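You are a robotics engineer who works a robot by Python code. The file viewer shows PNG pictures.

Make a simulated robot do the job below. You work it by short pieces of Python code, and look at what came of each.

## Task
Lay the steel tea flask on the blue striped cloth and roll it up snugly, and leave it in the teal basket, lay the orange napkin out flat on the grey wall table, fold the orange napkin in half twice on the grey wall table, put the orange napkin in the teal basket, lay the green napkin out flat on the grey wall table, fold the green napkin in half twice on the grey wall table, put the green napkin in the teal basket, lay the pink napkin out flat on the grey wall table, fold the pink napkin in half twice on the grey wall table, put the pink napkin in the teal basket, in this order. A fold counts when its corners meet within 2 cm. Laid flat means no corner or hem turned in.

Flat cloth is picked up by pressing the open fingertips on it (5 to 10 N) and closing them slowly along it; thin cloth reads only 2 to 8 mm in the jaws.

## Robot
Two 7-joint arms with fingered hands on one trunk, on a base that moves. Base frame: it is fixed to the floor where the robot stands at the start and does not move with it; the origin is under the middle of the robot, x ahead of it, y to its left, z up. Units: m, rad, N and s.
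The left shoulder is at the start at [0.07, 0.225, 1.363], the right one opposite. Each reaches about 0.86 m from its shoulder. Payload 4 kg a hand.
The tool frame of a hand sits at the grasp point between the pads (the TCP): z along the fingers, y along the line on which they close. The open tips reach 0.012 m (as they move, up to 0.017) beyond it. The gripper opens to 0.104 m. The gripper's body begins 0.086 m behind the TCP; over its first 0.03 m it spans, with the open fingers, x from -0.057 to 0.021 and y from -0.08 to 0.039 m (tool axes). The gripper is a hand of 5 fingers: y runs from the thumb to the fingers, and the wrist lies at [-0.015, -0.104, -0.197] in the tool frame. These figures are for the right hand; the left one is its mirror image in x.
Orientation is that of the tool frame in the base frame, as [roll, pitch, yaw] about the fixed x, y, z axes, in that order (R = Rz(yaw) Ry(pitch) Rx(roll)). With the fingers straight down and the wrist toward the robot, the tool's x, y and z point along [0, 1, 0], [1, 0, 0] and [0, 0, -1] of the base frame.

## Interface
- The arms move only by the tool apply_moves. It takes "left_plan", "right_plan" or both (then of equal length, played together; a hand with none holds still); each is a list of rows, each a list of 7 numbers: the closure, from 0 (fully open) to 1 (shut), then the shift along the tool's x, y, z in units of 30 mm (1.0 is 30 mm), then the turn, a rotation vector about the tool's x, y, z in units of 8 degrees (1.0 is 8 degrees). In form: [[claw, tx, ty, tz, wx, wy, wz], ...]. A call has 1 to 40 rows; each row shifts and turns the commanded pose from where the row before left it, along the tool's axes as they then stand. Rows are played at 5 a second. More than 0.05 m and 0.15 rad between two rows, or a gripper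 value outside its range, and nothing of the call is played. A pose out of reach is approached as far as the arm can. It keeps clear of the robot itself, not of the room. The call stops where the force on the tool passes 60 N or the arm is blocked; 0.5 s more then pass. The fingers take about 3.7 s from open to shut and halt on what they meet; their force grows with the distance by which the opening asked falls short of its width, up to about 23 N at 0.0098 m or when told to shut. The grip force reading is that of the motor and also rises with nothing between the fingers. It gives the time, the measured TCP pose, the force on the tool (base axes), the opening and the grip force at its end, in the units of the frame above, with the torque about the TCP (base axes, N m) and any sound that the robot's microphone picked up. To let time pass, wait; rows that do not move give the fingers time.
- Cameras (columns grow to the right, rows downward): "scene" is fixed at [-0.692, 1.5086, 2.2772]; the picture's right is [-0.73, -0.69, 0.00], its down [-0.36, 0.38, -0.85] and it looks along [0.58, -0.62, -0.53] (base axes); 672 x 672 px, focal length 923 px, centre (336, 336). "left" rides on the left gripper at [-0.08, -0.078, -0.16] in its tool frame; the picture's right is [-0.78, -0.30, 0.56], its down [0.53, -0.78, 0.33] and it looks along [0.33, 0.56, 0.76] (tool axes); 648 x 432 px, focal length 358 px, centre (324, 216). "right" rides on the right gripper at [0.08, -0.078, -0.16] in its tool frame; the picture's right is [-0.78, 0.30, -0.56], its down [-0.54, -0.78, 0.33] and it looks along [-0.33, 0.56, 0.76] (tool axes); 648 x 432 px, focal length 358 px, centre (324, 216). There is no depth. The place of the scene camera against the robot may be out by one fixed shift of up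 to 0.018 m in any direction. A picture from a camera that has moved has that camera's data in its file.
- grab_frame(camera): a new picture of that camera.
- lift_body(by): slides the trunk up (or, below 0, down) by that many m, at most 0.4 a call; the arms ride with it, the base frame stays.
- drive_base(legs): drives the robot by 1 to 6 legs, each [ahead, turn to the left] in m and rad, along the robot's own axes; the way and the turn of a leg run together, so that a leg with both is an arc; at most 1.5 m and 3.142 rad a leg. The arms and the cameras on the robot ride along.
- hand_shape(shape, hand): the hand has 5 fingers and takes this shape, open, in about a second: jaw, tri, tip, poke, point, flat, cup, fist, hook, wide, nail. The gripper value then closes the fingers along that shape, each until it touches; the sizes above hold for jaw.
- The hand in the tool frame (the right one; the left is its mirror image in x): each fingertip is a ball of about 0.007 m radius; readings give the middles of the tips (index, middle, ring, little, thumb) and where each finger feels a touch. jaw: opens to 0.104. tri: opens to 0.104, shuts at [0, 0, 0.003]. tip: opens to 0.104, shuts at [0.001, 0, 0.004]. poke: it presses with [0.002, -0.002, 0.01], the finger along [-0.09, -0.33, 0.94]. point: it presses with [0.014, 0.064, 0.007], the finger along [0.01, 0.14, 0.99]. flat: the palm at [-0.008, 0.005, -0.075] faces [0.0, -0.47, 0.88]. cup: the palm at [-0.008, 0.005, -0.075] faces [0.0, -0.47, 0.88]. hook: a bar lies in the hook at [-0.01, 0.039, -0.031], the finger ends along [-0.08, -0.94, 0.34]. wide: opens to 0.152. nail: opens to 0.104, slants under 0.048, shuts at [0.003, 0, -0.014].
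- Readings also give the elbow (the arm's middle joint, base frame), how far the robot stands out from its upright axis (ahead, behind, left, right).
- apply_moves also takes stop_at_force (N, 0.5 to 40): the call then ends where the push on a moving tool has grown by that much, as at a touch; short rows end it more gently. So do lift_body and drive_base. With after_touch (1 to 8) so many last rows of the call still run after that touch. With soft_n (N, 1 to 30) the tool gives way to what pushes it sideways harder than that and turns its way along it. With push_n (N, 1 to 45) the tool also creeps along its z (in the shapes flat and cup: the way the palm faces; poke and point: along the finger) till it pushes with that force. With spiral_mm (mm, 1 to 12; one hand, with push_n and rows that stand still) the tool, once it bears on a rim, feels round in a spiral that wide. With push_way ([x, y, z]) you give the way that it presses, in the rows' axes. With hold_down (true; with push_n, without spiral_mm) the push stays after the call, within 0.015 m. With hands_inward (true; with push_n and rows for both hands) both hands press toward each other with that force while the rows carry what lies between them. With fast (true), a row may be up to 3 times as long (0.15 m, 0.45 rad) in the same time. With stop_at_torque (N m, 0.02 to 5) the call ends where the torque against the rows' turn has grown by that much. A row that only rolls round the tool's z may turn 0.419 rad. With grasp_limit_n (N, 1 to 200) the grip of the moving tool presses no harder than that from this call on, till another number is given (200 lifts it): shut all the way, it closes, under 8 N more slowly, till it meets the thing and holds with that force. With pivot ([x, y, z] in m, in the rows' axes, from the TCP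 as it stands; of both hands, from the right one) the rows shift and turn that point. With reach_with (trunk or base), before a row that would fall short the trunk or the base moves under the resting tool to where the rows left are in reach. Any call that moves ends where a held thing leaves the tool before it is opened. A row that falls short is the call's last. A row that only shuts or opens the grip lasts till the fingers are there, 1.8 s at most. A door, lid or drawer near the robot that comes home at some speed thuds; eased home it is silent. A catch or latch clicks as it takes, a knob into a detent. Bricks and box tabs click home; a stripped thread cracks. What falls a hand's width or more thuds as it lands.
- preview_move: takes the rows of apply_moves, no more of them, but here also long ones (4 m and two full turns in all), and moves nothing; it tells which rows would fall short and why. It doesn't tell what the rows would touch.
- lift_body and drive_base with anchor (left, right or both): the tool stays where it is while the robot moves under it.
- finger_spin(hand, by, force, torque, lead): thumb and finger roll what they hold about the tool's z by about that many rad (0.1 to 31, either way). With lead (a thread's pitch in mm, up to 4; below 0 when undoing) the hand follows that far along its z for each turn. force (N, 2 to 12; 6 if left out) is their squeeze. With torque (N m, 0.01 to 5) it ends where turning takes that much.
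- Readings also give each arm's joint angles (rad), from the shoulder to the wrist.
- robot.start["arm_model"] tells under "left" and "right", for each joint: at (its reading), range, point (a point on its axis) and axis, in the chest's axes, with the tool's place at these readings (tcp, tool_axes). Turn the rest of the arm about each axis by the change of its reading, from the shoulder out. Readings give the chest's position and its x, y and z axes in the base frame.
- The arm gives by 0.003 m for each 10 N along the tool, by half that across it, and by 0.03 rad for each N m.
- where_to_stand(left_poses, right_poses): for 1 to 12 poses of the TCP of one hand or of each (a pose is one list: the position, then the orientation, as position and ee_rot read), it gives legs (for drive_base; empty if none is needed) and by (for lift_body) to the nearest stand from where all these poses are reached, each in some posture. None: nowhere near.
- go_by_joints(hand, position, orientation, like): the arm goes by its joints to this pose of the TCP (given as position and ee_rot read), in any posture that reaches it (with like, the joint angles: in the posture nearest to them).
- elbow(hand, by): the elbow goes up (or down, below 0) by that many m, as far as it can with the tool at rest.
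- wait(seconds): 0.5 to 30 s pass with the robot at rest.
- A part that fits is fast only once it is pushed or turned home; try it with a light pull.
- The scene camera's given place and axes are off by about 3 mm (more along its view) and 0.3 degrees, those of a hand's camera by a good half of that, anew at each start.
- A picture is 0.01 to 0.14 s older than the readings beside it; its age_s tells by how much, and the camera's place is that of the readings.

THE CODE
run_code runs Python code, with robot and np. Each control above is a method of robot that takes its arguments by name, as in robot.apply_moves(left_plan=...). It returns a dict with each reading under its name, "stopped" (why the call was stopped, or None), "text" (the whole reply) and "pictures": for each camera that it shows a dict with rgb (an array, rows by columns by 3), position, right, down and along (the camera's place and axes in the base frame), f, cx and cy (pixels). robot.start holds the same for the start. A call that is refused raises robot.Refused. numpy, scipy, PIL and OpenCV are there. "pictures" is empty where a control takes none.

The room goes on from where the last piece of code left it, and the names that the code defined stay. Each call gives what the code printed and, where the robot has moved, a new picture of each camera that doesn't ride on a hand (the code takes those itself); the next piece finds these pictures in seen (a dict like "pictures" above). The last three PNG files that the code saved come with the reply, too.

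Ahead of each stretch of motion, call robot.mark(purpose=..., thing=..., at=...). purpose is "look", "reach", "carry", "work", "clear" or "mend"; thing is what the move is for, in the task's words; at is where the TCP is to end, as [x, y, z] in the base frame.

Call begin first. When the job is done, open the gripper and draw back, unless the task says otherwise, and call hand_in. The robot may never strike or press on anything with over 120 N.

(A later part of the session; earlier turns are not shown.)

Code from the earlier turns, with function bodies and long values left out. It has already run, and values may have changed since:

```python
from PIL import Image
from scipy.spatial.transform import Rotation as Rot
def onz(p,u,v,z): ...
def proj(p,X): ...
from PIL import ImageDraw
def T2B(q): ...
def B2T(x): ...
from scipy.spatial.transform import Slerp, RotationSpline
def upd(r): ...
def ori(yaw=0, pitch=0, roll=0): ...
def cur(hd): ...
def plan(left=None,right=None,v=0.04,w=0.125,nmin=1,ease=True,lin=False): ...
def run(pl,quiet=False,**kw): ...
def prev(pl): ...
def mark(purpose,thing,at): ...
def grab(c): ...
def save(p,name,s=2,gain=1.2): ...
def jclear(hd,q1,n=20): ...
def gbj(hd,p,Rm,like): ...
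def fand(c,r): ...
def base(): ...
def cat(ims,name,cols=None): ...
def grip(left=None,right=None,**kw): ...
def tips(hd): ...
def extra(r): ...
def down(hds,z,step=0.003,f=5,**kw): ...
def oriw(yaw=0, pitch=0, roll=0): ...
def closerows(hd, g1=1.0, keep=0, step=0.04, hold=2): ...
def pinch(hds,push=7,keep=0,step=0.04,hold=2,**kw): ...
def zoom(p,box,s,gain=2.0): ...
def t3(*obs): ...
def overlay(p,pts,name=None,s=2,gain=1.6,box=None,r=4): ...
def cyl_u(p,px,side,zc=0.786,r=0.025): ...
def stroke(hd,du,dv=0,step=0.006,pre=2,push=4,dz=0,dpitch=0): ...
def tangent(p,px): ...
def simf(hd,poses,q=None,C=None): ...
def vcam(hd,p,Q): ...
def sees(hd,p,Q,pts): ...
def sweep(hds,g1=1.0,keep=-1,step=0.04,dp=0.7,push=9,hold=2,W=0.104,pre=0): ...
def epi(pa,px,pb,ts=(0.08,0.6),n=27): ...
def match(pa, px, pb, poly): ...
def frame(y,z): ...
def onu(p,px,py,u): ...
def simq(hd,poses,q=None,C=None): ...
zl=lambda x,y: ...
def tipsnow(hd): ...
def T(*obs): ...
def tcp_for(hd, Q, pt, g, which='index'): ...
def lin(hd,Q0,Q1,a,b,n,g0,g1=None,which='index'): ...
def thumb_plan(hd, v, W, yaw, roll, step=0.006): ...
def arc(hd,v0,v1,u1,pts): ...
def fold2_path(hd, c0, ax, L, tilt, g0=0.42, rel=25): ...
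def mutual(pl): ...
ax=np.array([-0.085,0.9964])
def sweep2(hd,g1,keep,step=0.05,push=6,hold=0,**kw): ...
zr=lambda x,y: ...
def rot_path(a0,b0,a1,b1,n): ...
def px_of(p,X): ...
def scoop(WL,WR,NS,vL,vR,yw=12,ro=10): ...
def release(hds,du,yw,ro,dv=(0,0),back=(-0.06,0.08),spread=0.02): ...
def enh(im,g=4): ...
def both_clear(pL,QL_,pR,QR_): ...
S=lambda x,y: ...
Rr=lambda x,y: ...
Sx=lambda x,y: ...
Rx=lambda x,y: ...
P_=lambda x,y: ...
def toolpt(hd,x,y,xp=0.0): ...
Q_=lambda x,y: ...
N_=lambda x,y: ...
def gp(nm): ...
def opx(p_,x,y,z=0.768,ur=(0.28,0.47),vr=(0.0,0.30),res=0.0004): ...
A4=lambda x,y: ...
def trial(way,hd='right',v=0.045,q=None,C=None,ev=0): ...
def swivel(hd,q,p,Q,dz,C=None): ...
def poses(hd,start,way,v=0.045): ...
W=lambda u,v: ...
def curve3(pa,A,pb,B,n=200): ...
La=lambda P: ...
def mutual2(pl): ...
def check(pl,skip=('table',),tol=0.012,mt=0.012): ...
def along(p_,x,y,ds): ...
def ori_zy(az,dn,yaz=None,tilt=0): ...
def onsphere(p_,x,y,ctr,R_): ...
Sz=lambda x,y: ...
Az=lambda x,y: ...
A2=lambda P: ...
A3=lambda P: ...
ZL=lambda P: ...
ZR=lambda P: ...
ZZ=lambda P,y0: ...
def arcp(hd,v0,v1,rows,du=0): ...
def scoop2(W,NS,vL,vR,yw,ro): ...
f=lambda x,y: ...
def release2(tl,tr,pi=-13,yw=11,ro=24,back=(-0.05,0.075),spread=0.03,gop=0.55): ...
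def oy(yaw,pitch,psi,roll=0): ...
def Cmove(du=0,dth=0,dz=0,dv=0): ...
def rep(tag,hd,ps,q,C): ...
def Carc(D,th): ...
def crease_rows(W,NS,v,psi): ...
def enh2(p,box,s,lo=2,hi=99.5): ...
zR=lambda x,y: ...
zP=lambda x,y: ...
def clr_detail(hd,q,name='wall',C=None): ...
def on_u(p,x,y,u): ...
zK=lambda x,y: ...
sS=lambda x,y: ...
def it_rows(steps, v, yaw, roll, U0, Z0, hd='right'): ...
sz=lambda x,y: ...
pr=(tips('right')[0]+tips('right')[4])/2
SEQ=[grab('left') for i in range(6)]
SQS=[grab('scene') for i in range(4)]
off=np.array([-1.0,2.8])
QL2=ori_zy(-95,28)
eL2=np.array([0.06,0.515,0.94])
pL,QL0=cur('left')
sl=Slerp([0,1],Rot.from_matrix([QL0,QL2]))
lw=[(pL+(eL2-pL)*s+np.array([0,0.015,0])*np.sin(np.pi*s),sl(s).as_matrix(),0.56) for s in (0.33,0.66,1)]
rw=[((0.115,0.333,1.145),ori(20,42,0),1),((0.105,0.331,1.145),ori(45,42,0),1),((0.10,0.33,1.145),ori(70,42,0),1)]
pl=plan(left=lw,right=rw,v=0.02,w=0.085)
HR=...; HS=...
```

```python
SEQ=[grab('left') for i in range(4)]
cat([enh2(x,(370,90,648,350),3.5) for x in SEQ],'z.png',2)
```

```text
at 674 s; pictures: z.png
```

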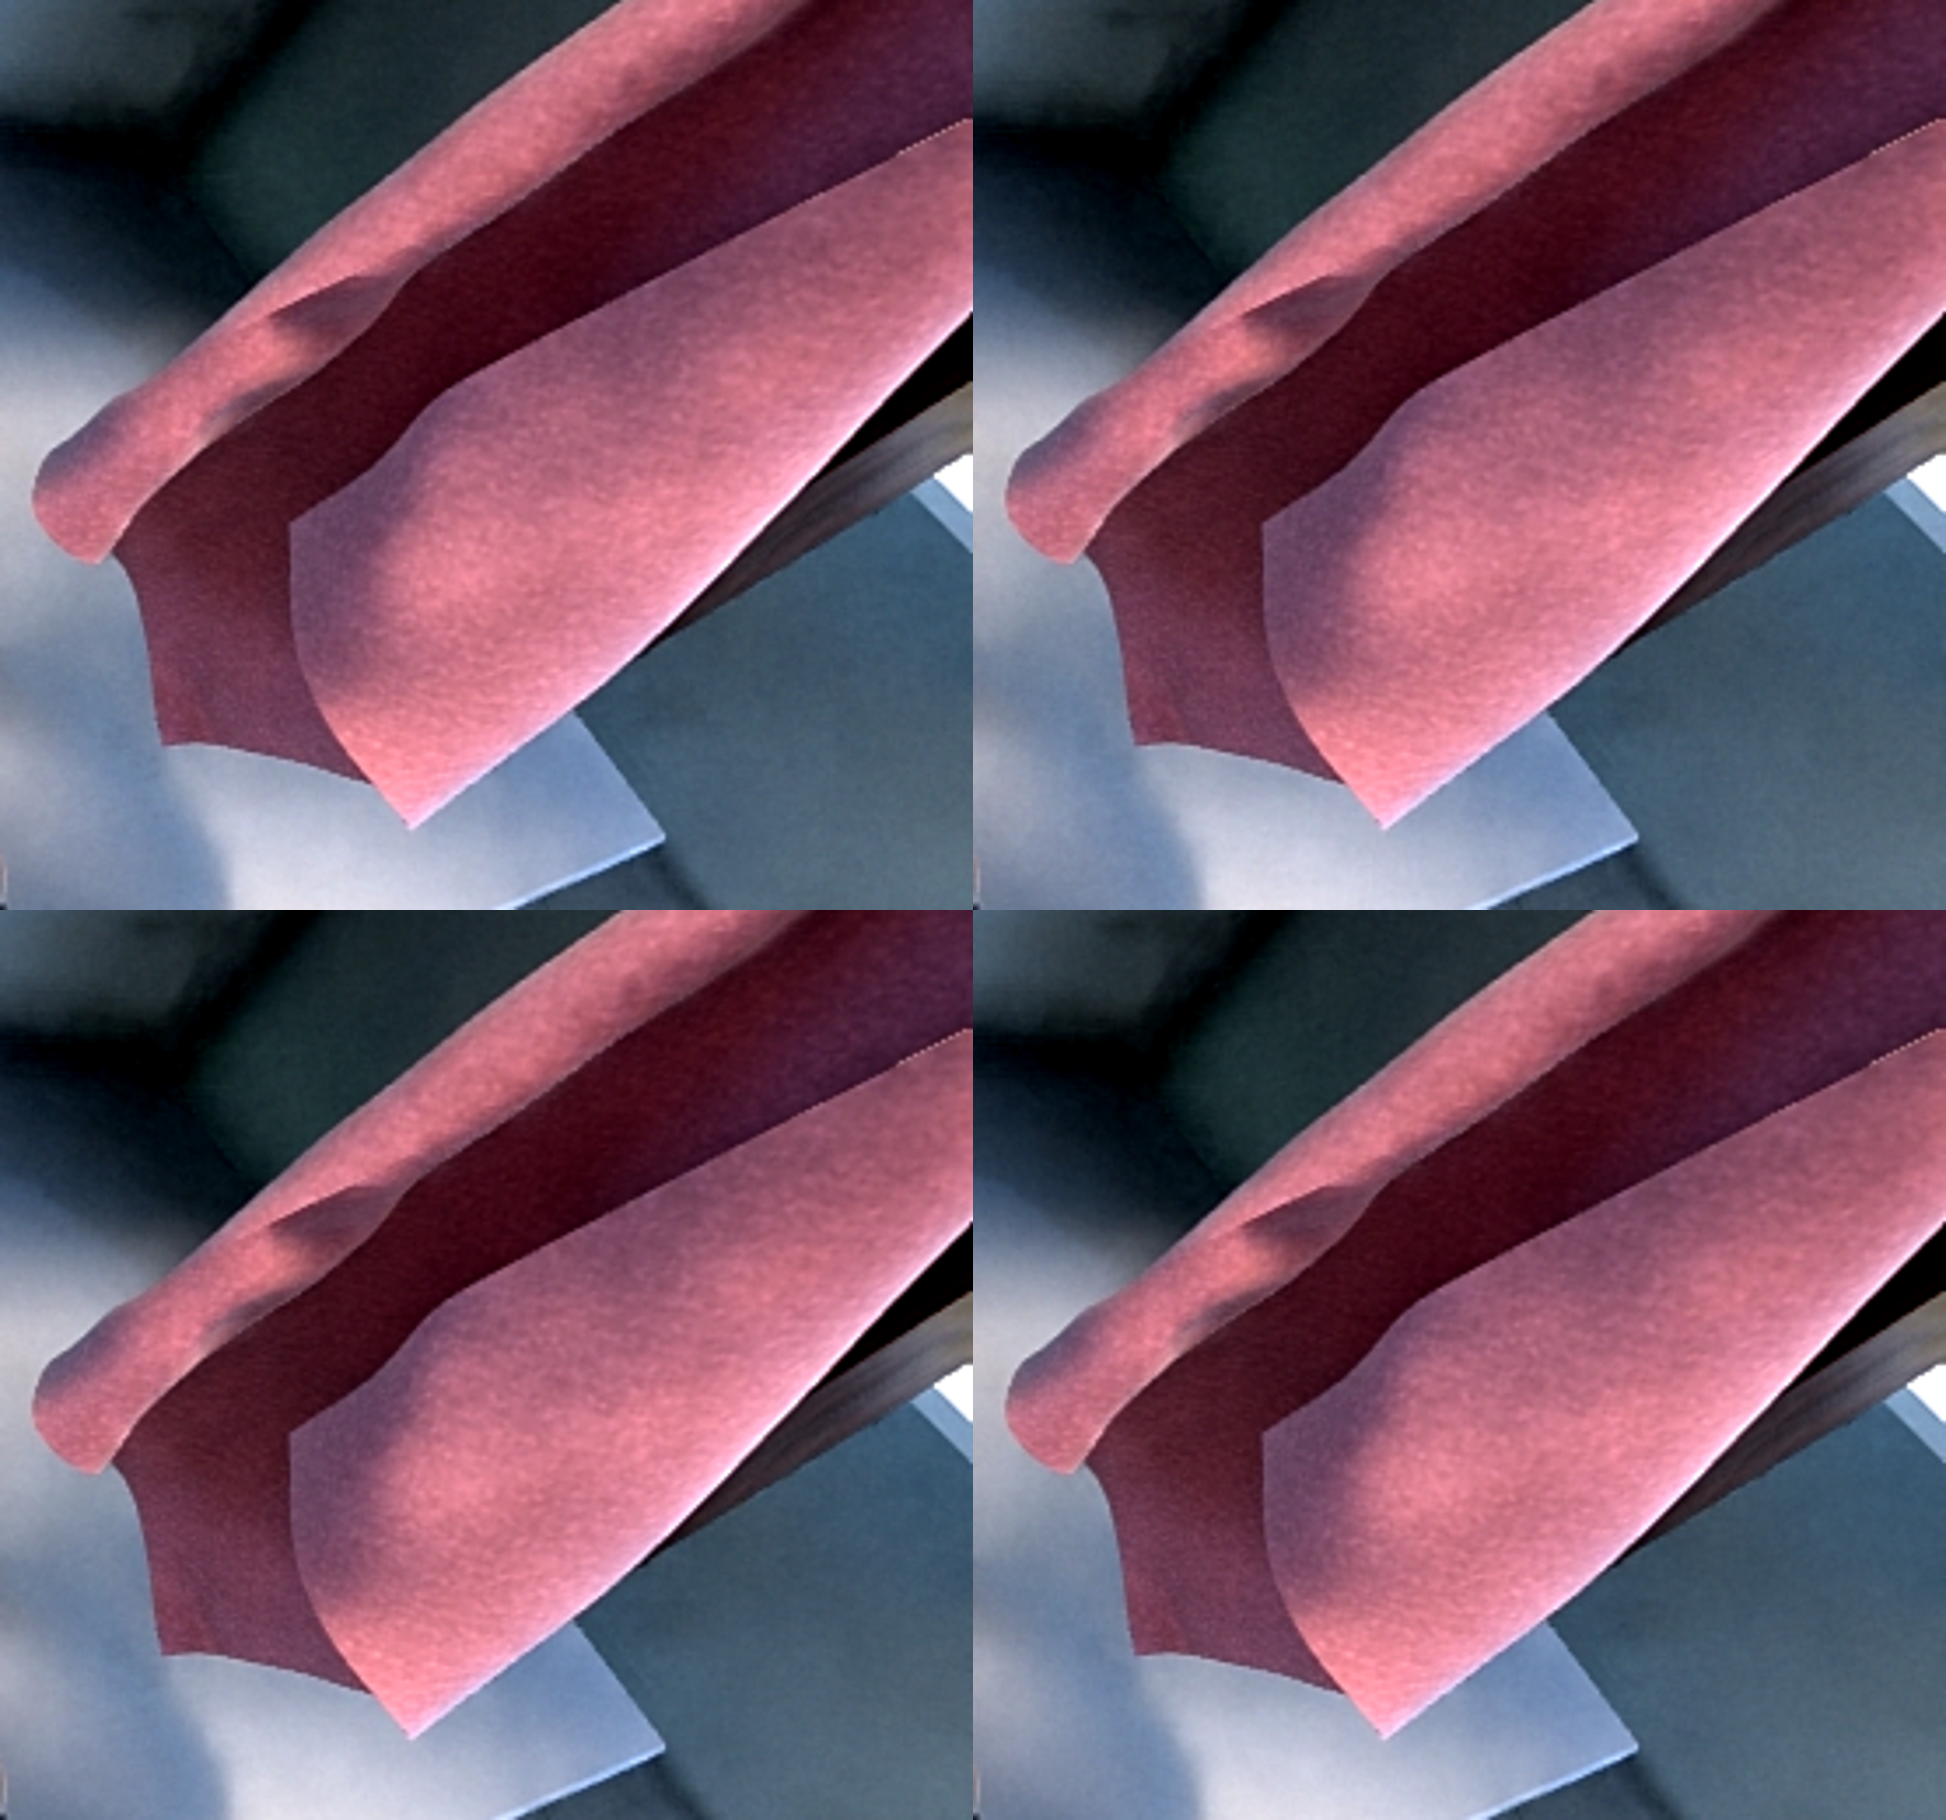

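```python
H1=SEQ[-1];HS=grab('scene')
zH=lambda x,y:(370+x/3.5,90+y/3.5)
pr=(tips('right')[0]+tips('right')[4])/2
for R_d in (0.24,0.25,0.26): print('B',R_d,onsphere(H1,*zH(290,522),pr,R_d).round(3))
print('C',onsphere(H1,*zH(162,745),pr,0.36).round(3),'low fold',[onsphere(H1,*zH(412,828),pr,x).round(3) for x in (0.27,0.28,0.29)])
print(proj(HS,T2B(tips('left')[0])),proj(HS,T2B(tips('right')[0])))
cat([enh2(HS,(280,320,400,460),8)],'z.png')
```

```text
B 0.24 [0.104 0.334 0.902]
B 0.25 [0.11  0.319 0.892]
B 0.26 [0.115 0.305 0.883]
C [0.09  0.292 0.784] low fold [array([0.024, 0.335, 0.882]), array([0.026, 0.32 , 0.872]), array([0.027, 0.306, 0.862])]
[301.8559 437.6846] [360.1516 337.1952]
at 674 s; pictures: z.png
```

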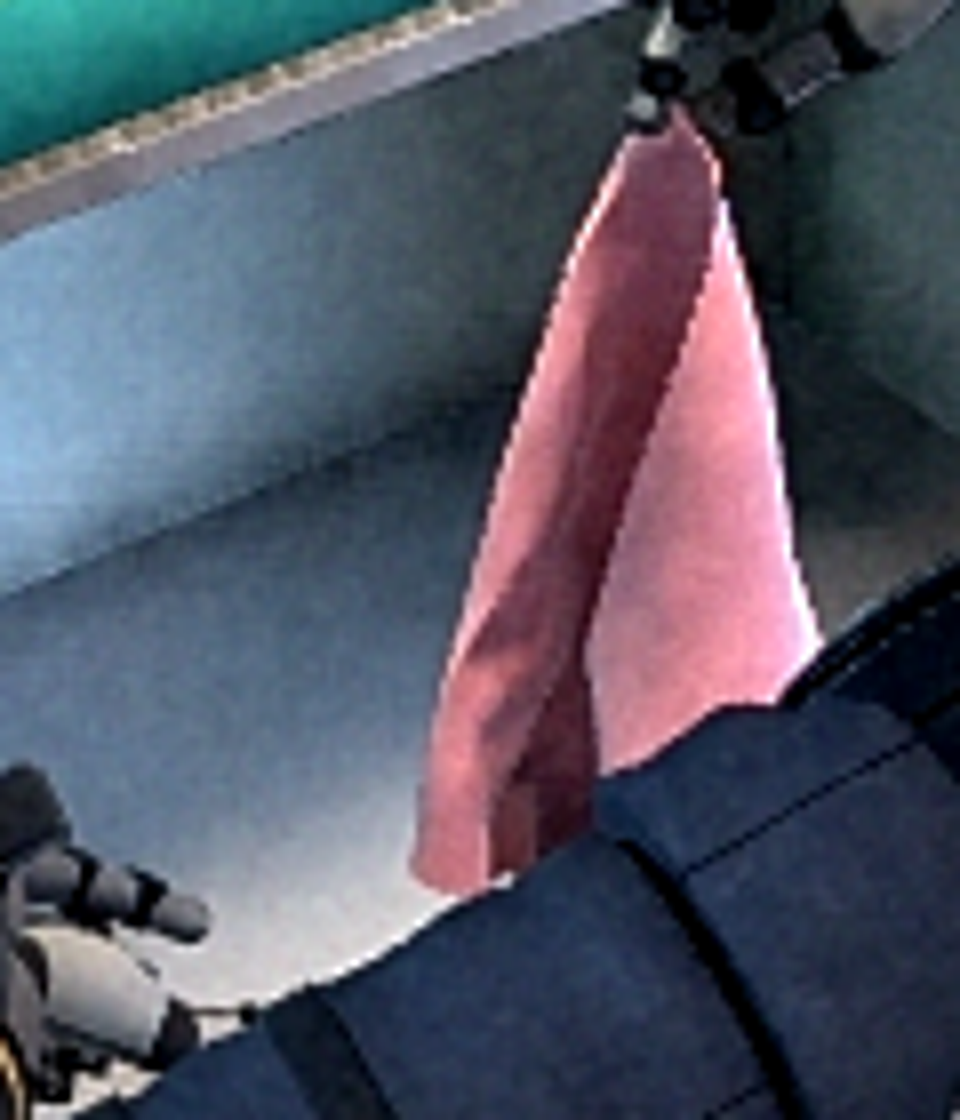

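```python
off=np.array([-1.2,3.0]);sz=lambda x,y:tuple(np.array([280+x/8,320+y/8])+off)
A_=[zH(*x) for x in [(972,120),(700,258),(560,332),(450,390),(410,425),(375,467),(290,522)]]
B_=[sz(*x) for x in [(720,205),(700,290),(680,350),(650,430),(620,520),(600,590),(587,660),(593,720),(600,770),(605,830)]]
c=curve3(H1,A_,HS,B_);print(np.c_[c,np.linalg.norm(c[:,:3]-pr,axis=1)].round(3))
print('far fold bottom',T((H1,*zH(95,562)),(HS,*sz(470,895))),T((H1,*zH(35,495)),(HS,*sz(412,870))))
print('cam',B2T(H1['position']))
```

```text
[[0.071 0.353 1.064 0.    0.086]
 [0.08  0.359 1.023 0.    0.124]
 [0.086 0.362 0.996 0.    0.15 ]
 [0.092 0.361 0.971 0.    0.174]
 [0.092 0.361 0.959 0.    0.186]
 [0.09  0.361 0.946 0.    0.199]
 [0.097 0.352 0.913 0.    0.23 ]]
far fold bottom (array([0.1065, 0.3944, 0.885 ]), array([0.0012, 0.0012])) (array([0.1294, 0.3998, 0.8829]), array([0.0014, 0.0014]))
cam [-0.007   0.6262  1.0864]
at 674 s; pictures: none, as the robot has not moved
```

```python
QT=ori_zy(-103,22);gT=0.65
e1=tcp_for('left',QT,(0.097,0.392,1.025),gT)
pL,QL0=cur('left')
pl=plan(left=[((pL+e1)/2+[0,0.005,0.008],Slerp([0,1],Rot.from_matrix([QL0,QT]))(0.6).as_matrix(),0.61),(e1,QT,gT)],v=0.025)
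if check(pl,tol=0.01) and prev(pl):
    mark('reach','second corner of the pink napkin',(0.055,0.378,0.935))
    r=run(pl);print(tips('left')[[0,4]])
    H3=grab('left');HS3=grab('scene');save(H3,'l.png',1.8,1.6)
    cat([enh2(HS3,(280,310,400,450),7)],'z.png')
```

```text
left 7 err 0.0002 elb [-0.181  0.832  1.179] {'fan': 0.035} q [ 1.1   1.03 -1.56  1.92 -0.53  0.19  3.  ] |q6|max 0.29
between arms 0.116
OK
7 rows: ['every row is in reach']
left p [0.0727 0.4005 1.0267] ypr [-13.4   0.5 -67.9] w 0.039 gf 0.1 F [ 0.2  1.  -2.1] elb [-0.171  0.834  1.192] q [1.176, 1.037, -1.669, 1.946, -0.255, 0.154, 2.742]
right p [0.1005 0.3294 1.1451] ypr [69.9 42.   0.2] w 0.0044 gf 3.7 F [-0.2  0.8  1.9] elb [-0.096 -0.122  1.345] q [1.969, 0.836, -2.21, 2.046, 1.279, 0.237, 0.361]
stopped None clock 675.9 chest [-0.3979  0.3294  1.2652]
 err left [-0.0005 -0.0004  0.0004] 0.3
[[0.0961 0.391  1.0255]
 [0.0459 0.4044 1.0261]]
at 677 s; pictures: scene, l.png, z.png
```

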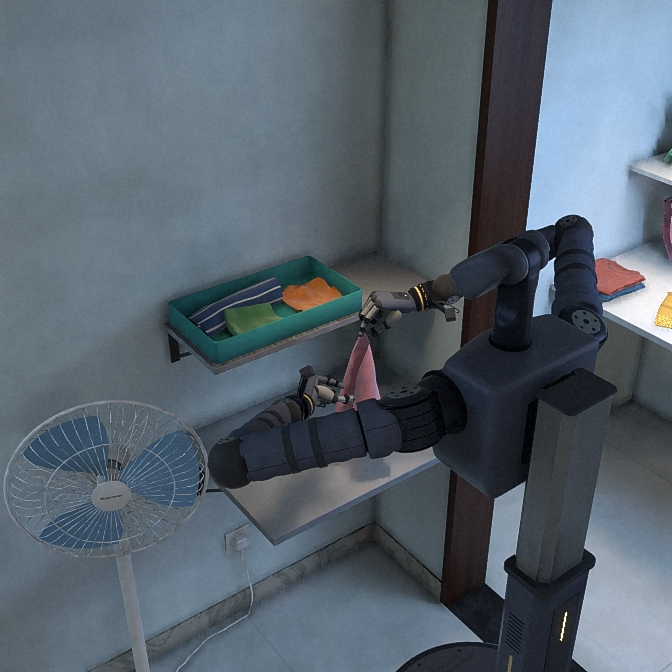

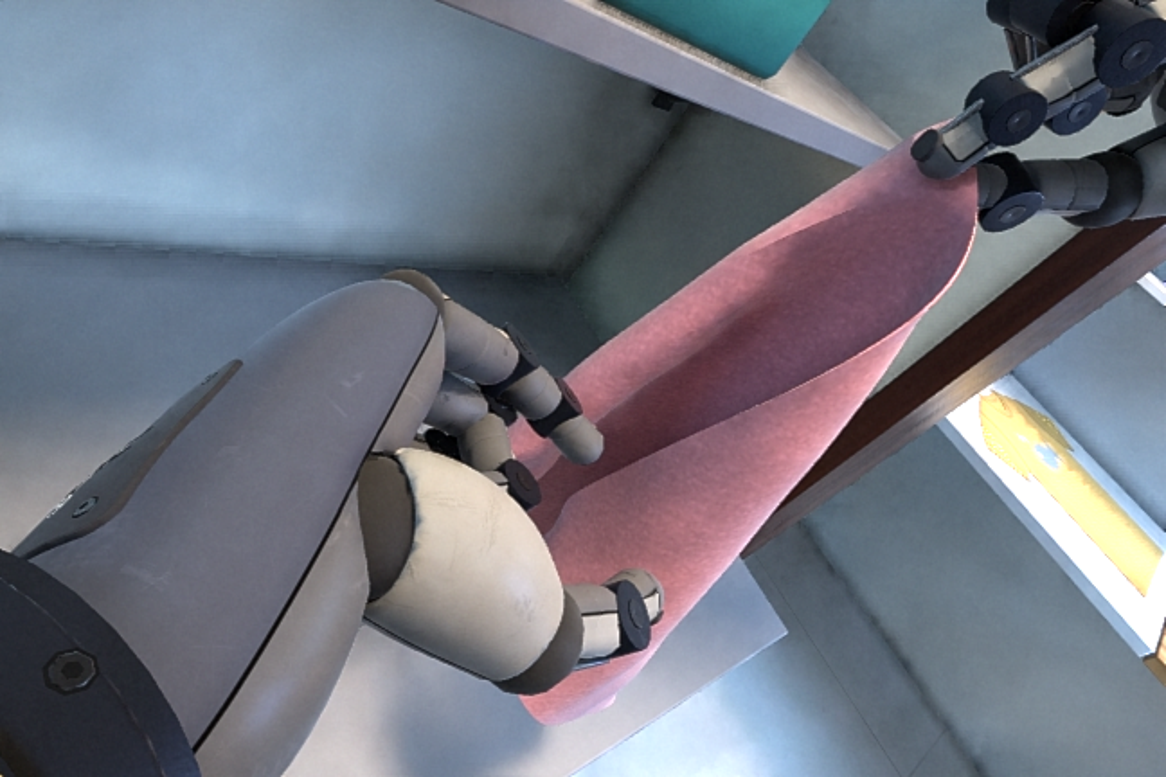

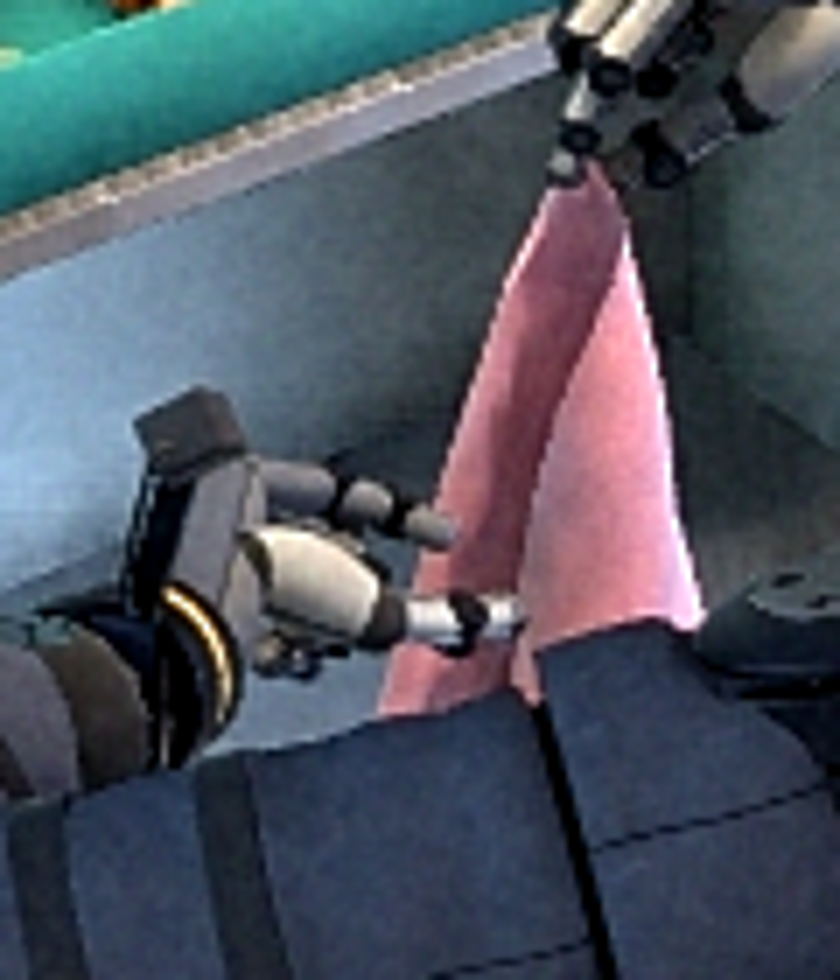

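```python
g=lambda x,y:(x/1.8,y/1.8)
A_=[g(*x) for x in [(945,290),(900,328),(830,368),(750,408),(700,431),(660,450),(610,475),(572,495),(548,530)]]
B_=[sz(*x) for x in [(715,160),(720,205),(700,290),(680,350),(650,430),(620,520),(600,590),(587,660),(593,720),(600,770),(605,830)]]
c=curve3(H3,A_,HS,B_);print(np.c_[c,np.linalg.norm(c[:,:3]-pr,axis=1)].round(3))
print('kink',T((H3,*g(572,495)),(H1,*zH(450,390))))
print(B2T(H3['position']))
# horizontal section of the view rays at z=1.03: hem, outer silhouette, inner edge of the far fold
def sect(p_,pts,z):
    P=np.array([B2T(onz(p_,*x,z)) for x in pts]);return P[:,:2]
import matplotlib; matplotlib.use('Agg'); import matplotlib.pyplot as plt
fig,ax=plt.subplots(1,2,figsize=(16,8))
cur_={'H3 hem':(H3,[g(*x) for x in [(945,290),(900,328),(830,368),(750,408),(660,450),(572,495),(548,530)]]),
'H3 outer':(H3,[g(*x) for x in [(915,330),(850,420),(770,520),(700,600),(610,705)]]),
'H3 far in':(H3,[g(*x) for x in [(780,270),(740,318),(660,375),(600,420),(540,480)]]),
'H3 far out':(H3,[g(*x) for x in [(880,155),(745,245),(640,320),(570,375)]]),
'S hem':(HS,B_),'S outer':(HS,[sz(*x) for x in [(725,205),(770,400),(790,540),(822,640)]]),'S far out':(HS,[sz(*x) for x in [(620,150),(560,290),(500,480),(445,690),(412,870)]]),
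'H1 hem':(H1,[zH(*x) for x in [(972,120),(700,258),(450,390),(375,467),(290,522),(300,660),(412,828)]]),'H1 outer':(H1,[zH(*x) for x in [(972,310),(820,470),(660,640),(412,828)]]),'H1 far in':(H1,[zH(*x) for x in [(800,0),(410,275),(330,360),(130,520),(100,562)]])}
for a,z in zip(ax,(1.03,0.935)):
    for k,(p_,pts_) in cur_.items():
        P=sect(p_,pts_,z);a.plot(-P[:,1],P[:,0],label=k)
    a.set_xlim(-0.43,-0.27);a.set_ylim(0.0,0.16);a.grid();a.legend();a.set_title(str(z));a.set_aspect('equal')
plt.savefig('z.png',dpi=90)
```

```text
[[0.072 0.332 1.122 0.    0.033]
 [0.071 0.336 1.108 0.    0.044]
 [0.075 0.34  1.085 0.    0.062]
 [0.081 0.345 1.057 0.    0.088]
 [0.087 0.347 1.037 0.    0.107]
 [0.092 0.349 1.018 0.    0.125]
 [0.098 0.351 0.992 0.    0.152]
 [0.104 0.351 0.967 0.    0.176]
 [0.099 0.356 0.948 0.    0.195]]
kink (array([0.1011, 0.3478, 0.9647]), array([0.0039, 0.0039]))
[0.0231 0.5342 1.1614]
Traceback (most recent call last):
  File "code317", line 11, in <module>
    import matplotlib; matplotlib.use('Agg'); import matplotlib.pyplot as plt
    ^^^^^^^^^^^^^^^^^
ModuleNotFoundError: No module named 'matplotlib'
at 677 s; pictures: none, as the robot has not moved
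```

```python
H4=grab('left');HS4=grab('scene')
def secplot(curves,zs,ur,vr,name,res=0.0002,marks=()):
    ims=[];cols=[(255,0,0),(0,140,0),(0,0,255),(255,128,0),(160,0,160),(0,160,160),(90,90,0),(0,0,0),(255,0,255),(120,120,120),(0,80,160)]
    for z in zs:
        im=Image.new('RGB',(int((vr[1]-vr[0])/res),int((ur[1]-ur[0])/res)),'white');d=ImageDraw.Draw(im);X=lambda u,v:((vr[1]-v)/res,(ur[1]-u)/res)
        for u in np.arange(ur[0],ur[1],0.02):d.line([X(u,vr[0]),X(u,vr[1])],fill=(220,220,220));d.text((2,X(u,0)[1]),f'u{u:.2f}',fill='black')
        for v in np.arange(vr[0],vr[1],0.02):d.line([X(ur[0],v),X(ur[1],v)],fill=(220,220,220));d.text((X(0,v)[0],2),f'v{v:.2f}',fill='black')
        for i,(k,(p_,pts_)) in enumerate(curves.items()):
            P=[B2T(onz(p_,*x,z)) for x in pts_];d.line([X(a[0],a[1]) for a in P],fill=cols[i%len(cols)],width=2);d.text((60,20+12*i),k,fill=cols[i%len(cols)])
        for m in marks:
            x,y=X(m[0],m[1]);d.ellipse([x-35,y-35,x+35,y+35],outline='black')
        d.text((200,20),f'z={z}',fill='black');ims.append(im)
    cat(ims,name)
cur_={'H3 hem':(H3,[g(*x) for x in [(945,290),(900,328),(830,368),(750,408),(660,450),(572,495),(548,530)]]),
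'H3 outer':(H3,[g(*x) for x in [(915,330),(850,420),(770,520),(700,600),(610,705)]]),
'H3 far in':(H3,[g(*x) for x in [(780,270),(740,318),(660,375),(600,420),(540,480)]]),
'H3 far out':(H3,[g(*x) for x in [(880,155),(745,245),(640,320),(570,375)]]),
'S hem':(HS,B_),'S outer':(HS,[sz(*x) for x in [(725,205),(770,400),(790,540),(822,640)]]),'S far out':(HS,[sz(*x) for x in [(620,150),(560,290),(500,480),(445,690),(412,870)]]),
'H1 hem':(H1,[zH(*x) for x in [(972,120),(700,258),(450,390),(375,467),(290,522),(300,660),(412,828)]]),'H1 outer':(H1,[zH(*x) for x in [(972,310),(820,470),(660,640),(412,828)]]),'H1 far in':(H1,[zH(*x) for x in [(800,0),(410,275),(330,360),(130,520),(100,562)]])}
secplot(cur_,(1.03,0.935),(0.0,0.16),(0.26,0.44),'z.png',marks=tips('left')[[0,4]])
cat([zoom(H3,(250,40,600,420),2.5,1.6),zoom(H4,(250,40,600,420),2.5,1.6)],'l.png')
```

```text
at 678 s; pictures: z.png, l.png
```

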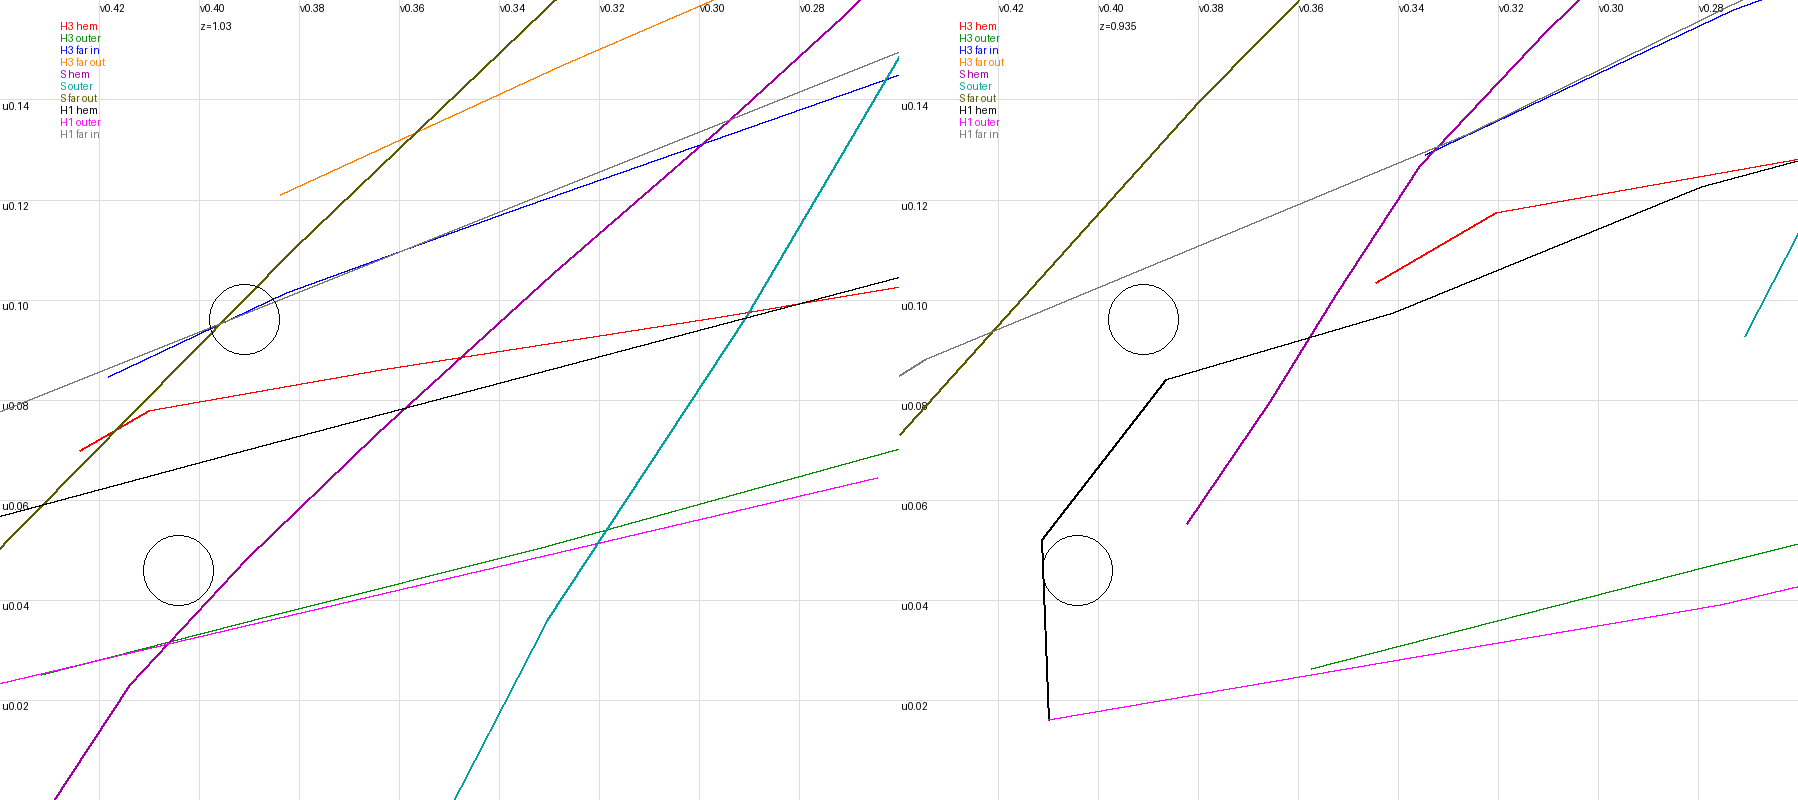

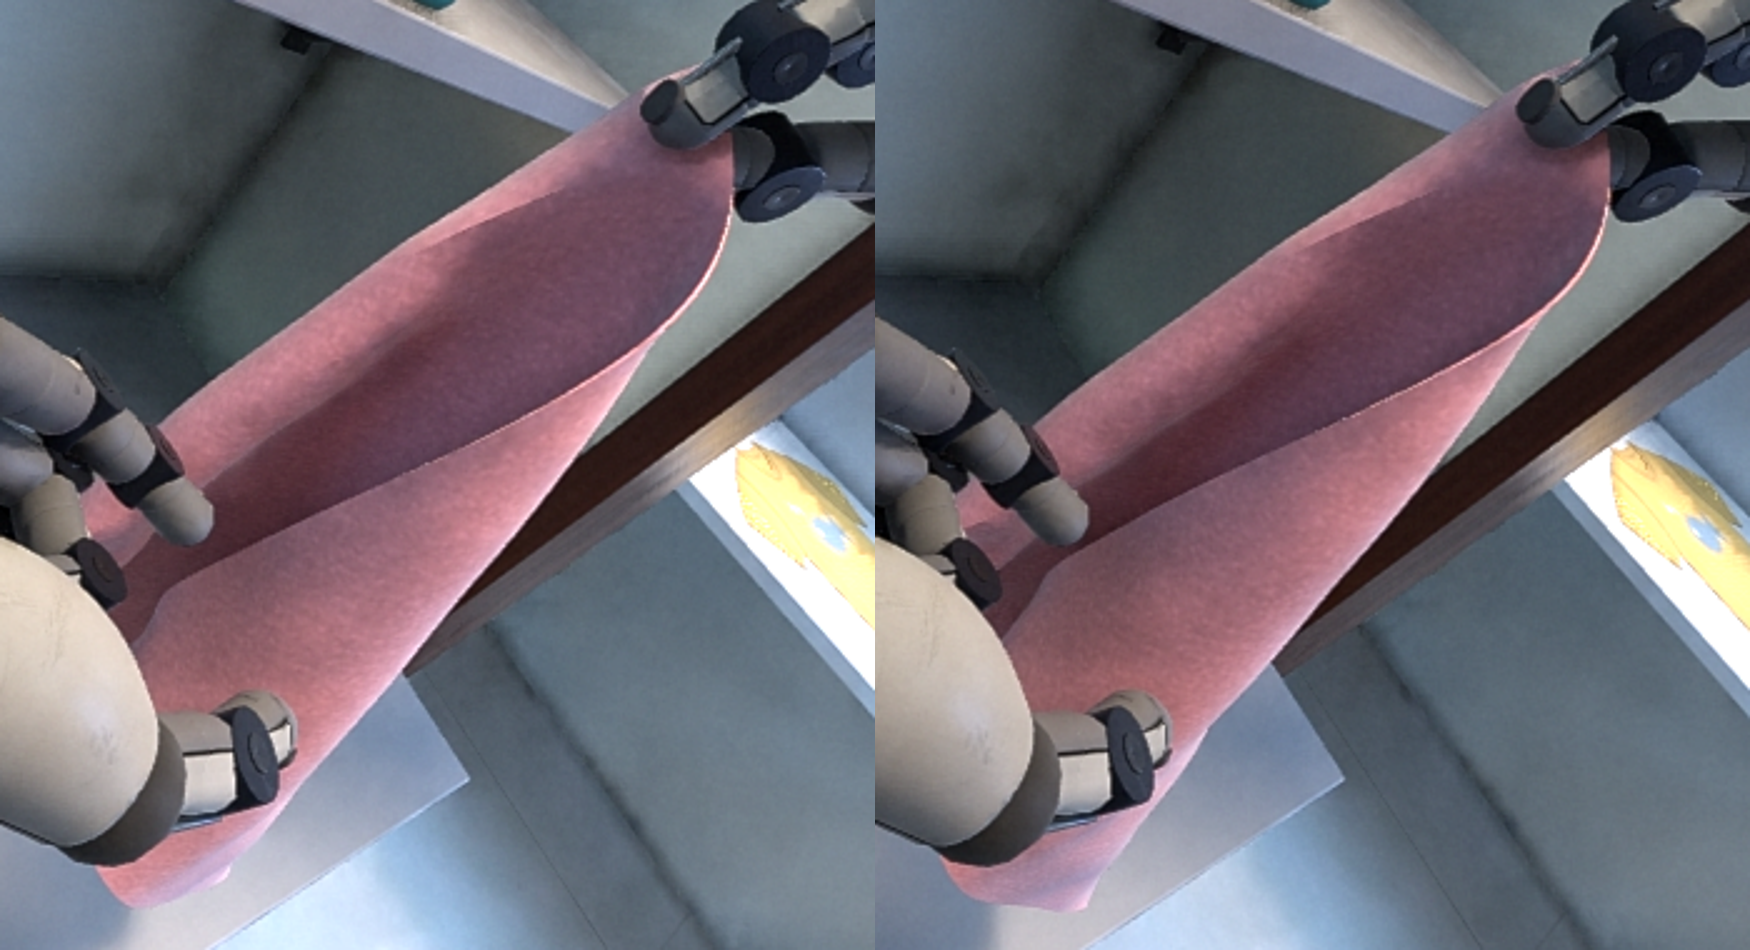

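```python
p,Q=cur('left');t=tips('left')[0]
I1=(0.099,0.365,1.050);I2=(0.096,0.342,1.055);I3=(0.087,0.331,1.055)
o=lin('left',Q,QT,t,I1,3,gT)+lin('left',QT,QT,I1,I2,3,gT)+lin('left',QT,QT,I2,I3,2,gT,0.70)+lin('left',QT,QT,I3,(0.077,0.334,1.052),4,0.70,0.88)
pl={'left':o}
if check(pl,tol=0.01,mt=0.0) and prev(pl):
    r=run(pl);print(tips('left')[[0,4]])
    H5=grab('left');HS5=grab('scene');save(H5,'l.png',1.8,1.6)
    cat([enh2(HS5,(290,310,410,450),7)],'z.png')
```

```text
left 12 err 0.0001 elb [-0.134  0.807  1.211] {'shelf': 0.059} q [ 1.34  0.9  -1.8   2.   -0.24 -0.03  2.84] |q6|max 0.14
between arms 0.054
OK
12 rows: ['every row is in reach']
left p [0.0643 0.3409 1.0541] ypr [-13.9   0.5 -67.9] w 0.0099 gf 0.0 F [ 1.2  0.7 -0.9] elb [-0.13   0.811  1.212] q [1.344, 0.909, -1.803, 2.028, -0.213, -0.033, 2.803]
right p [0.1004 0.3295 1.1452] ypr [70.  42.   0.2] w 0.0044 gf 3.1 F [1.7 0.2 1.8] elb [-0.096 -0.122  1.345] q [1.969, 0.836, -2.21, 2.046, 1.279, 0.239, 0.361]
stopped None clock 681.6 chest [-0.3979  0.3296  1.2652]
 err left [-0.0006  0.0007  0.0008] 0.5
[[0.0747 0.3345 1.0532]
 [0.0516 0.3417 1.0527]]
at 683 s; pictures: scene, l.png, z.png
```

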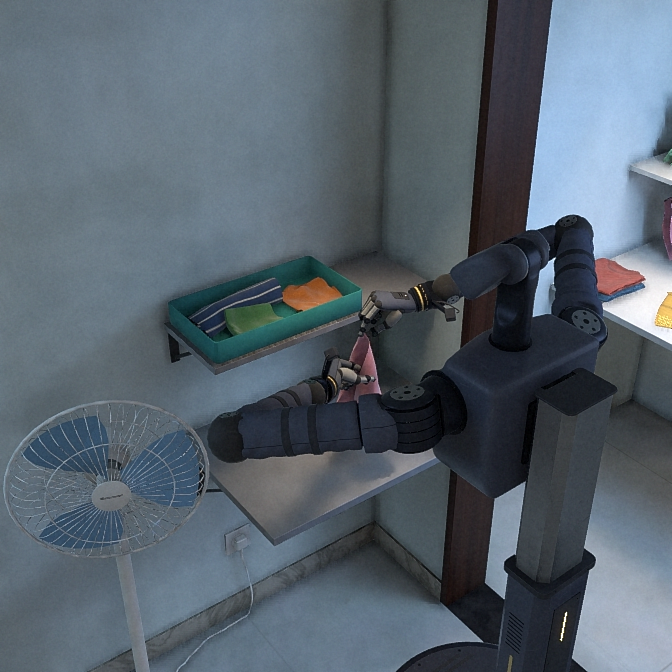

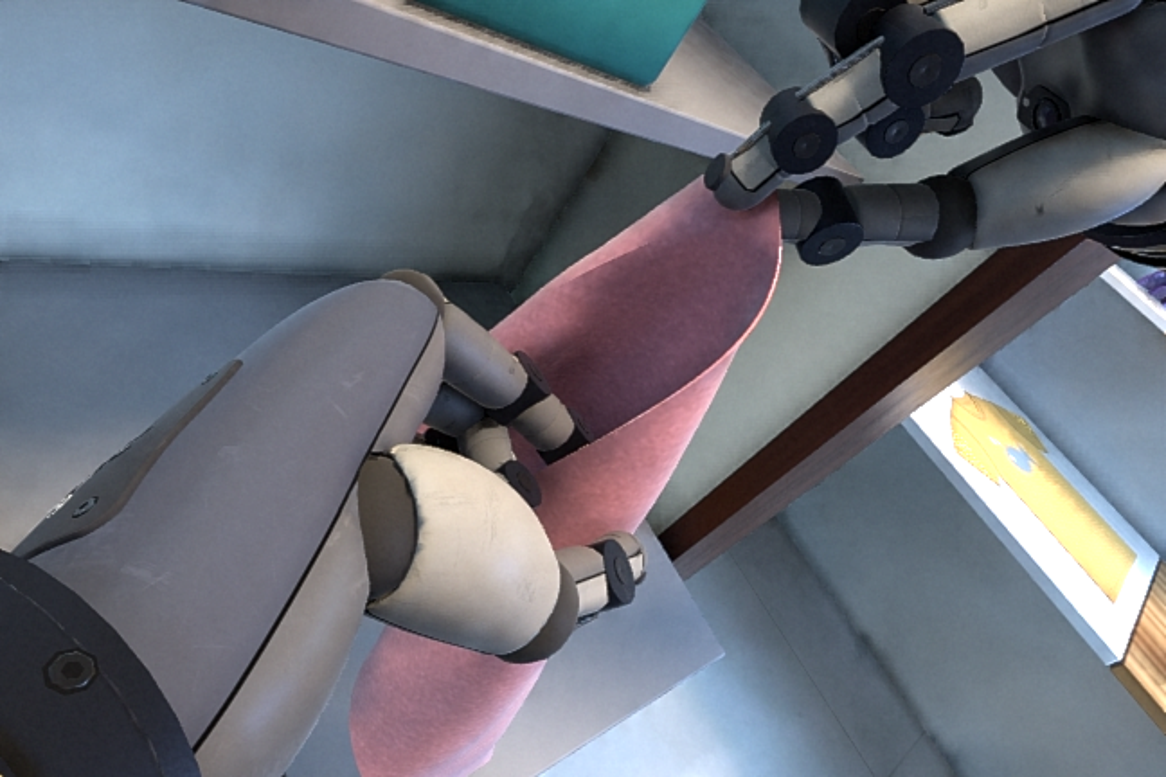

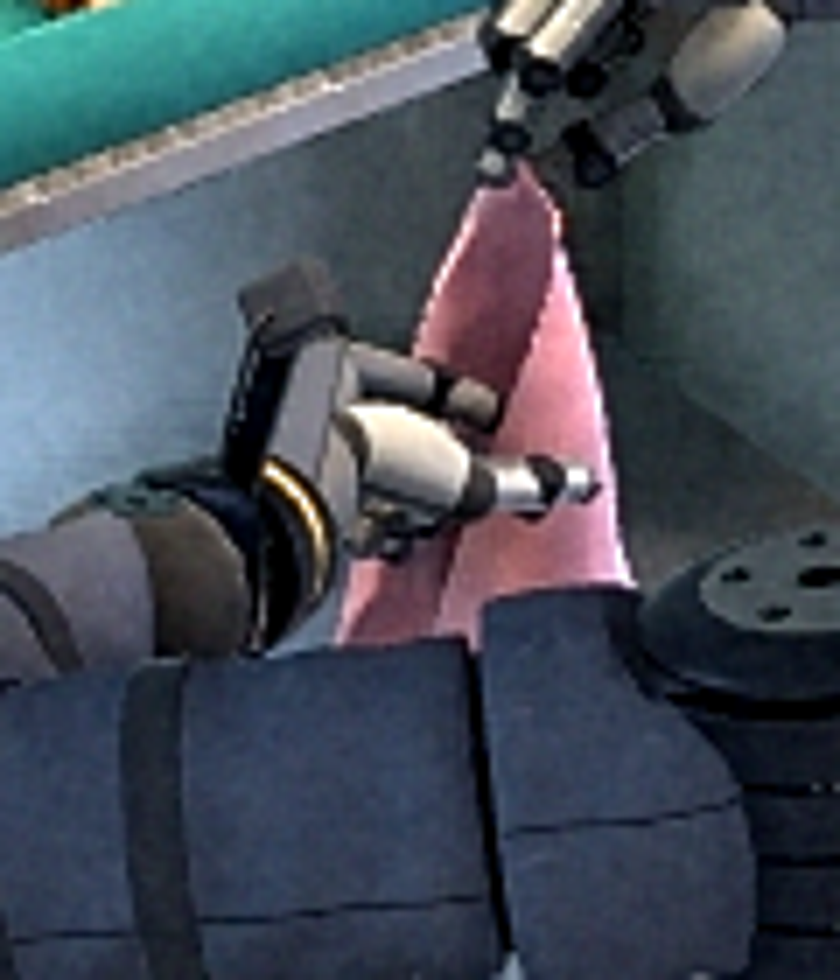

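```python
pl=plan(left=[((0.056,0.346,1.025),QT,0.90),((0.049,0.356,0.99),QT,0.90),((0.045,0.368,0.955),QT,0.90)],v=0.009)
if check(pl,tol=0.01,mt=0.0) and prev(pl):
    r=run(pl);print(tips('left')[[0,4]])
    H5=grab('left');HS5=grab('scene');save(H5,'l.png',1.8,1.6)
    cat([enh2(HS5,(290,320,410,470),7)],'z.png');save(grab('right'),'r.png',1.5,1.5)
```

```text
left 13 err 0.0002 elb [-0.184  0.811  1.126] {} q [ 0.86  0.92 -1.5   1.87 -0.34  0.11  2.64] |q6|max 0.11
between arms 0.058
OK
13 rows: ['every row is in reach']
left p [0.0443 0.3681 0.9548] ypr [-13.   -0.  -68.4] w 0.008 gf 0.1 F [ 0.4 -0.3 -0.6] elb [-0.182  0.813  1.124] q [0.838, 0.93, -1.487, 1.892, -0.314, 0.099, 2.597]
right p [0.1003 0.3295 1.1453] ypr [70.  42.   0.2] w 0.0044 gf 3.9 F [1.3 0.8 1.6] elb [-0.096 -0.122  1.345] q [1.969, 0.836, -2.21, 2.046, 1.279, 0.239, 0.361]
stopped None clock 687.7 chest [-0.398   0.3296  1.2653]
 err left [-0.0007  0.0001 -0.0002] 0.4
[[0.0544 0.3602 0.9537]
 [0.0311 0.3683 0.9531]]
at 689 s; pictures: scene, l.png, z.png, r.png
```

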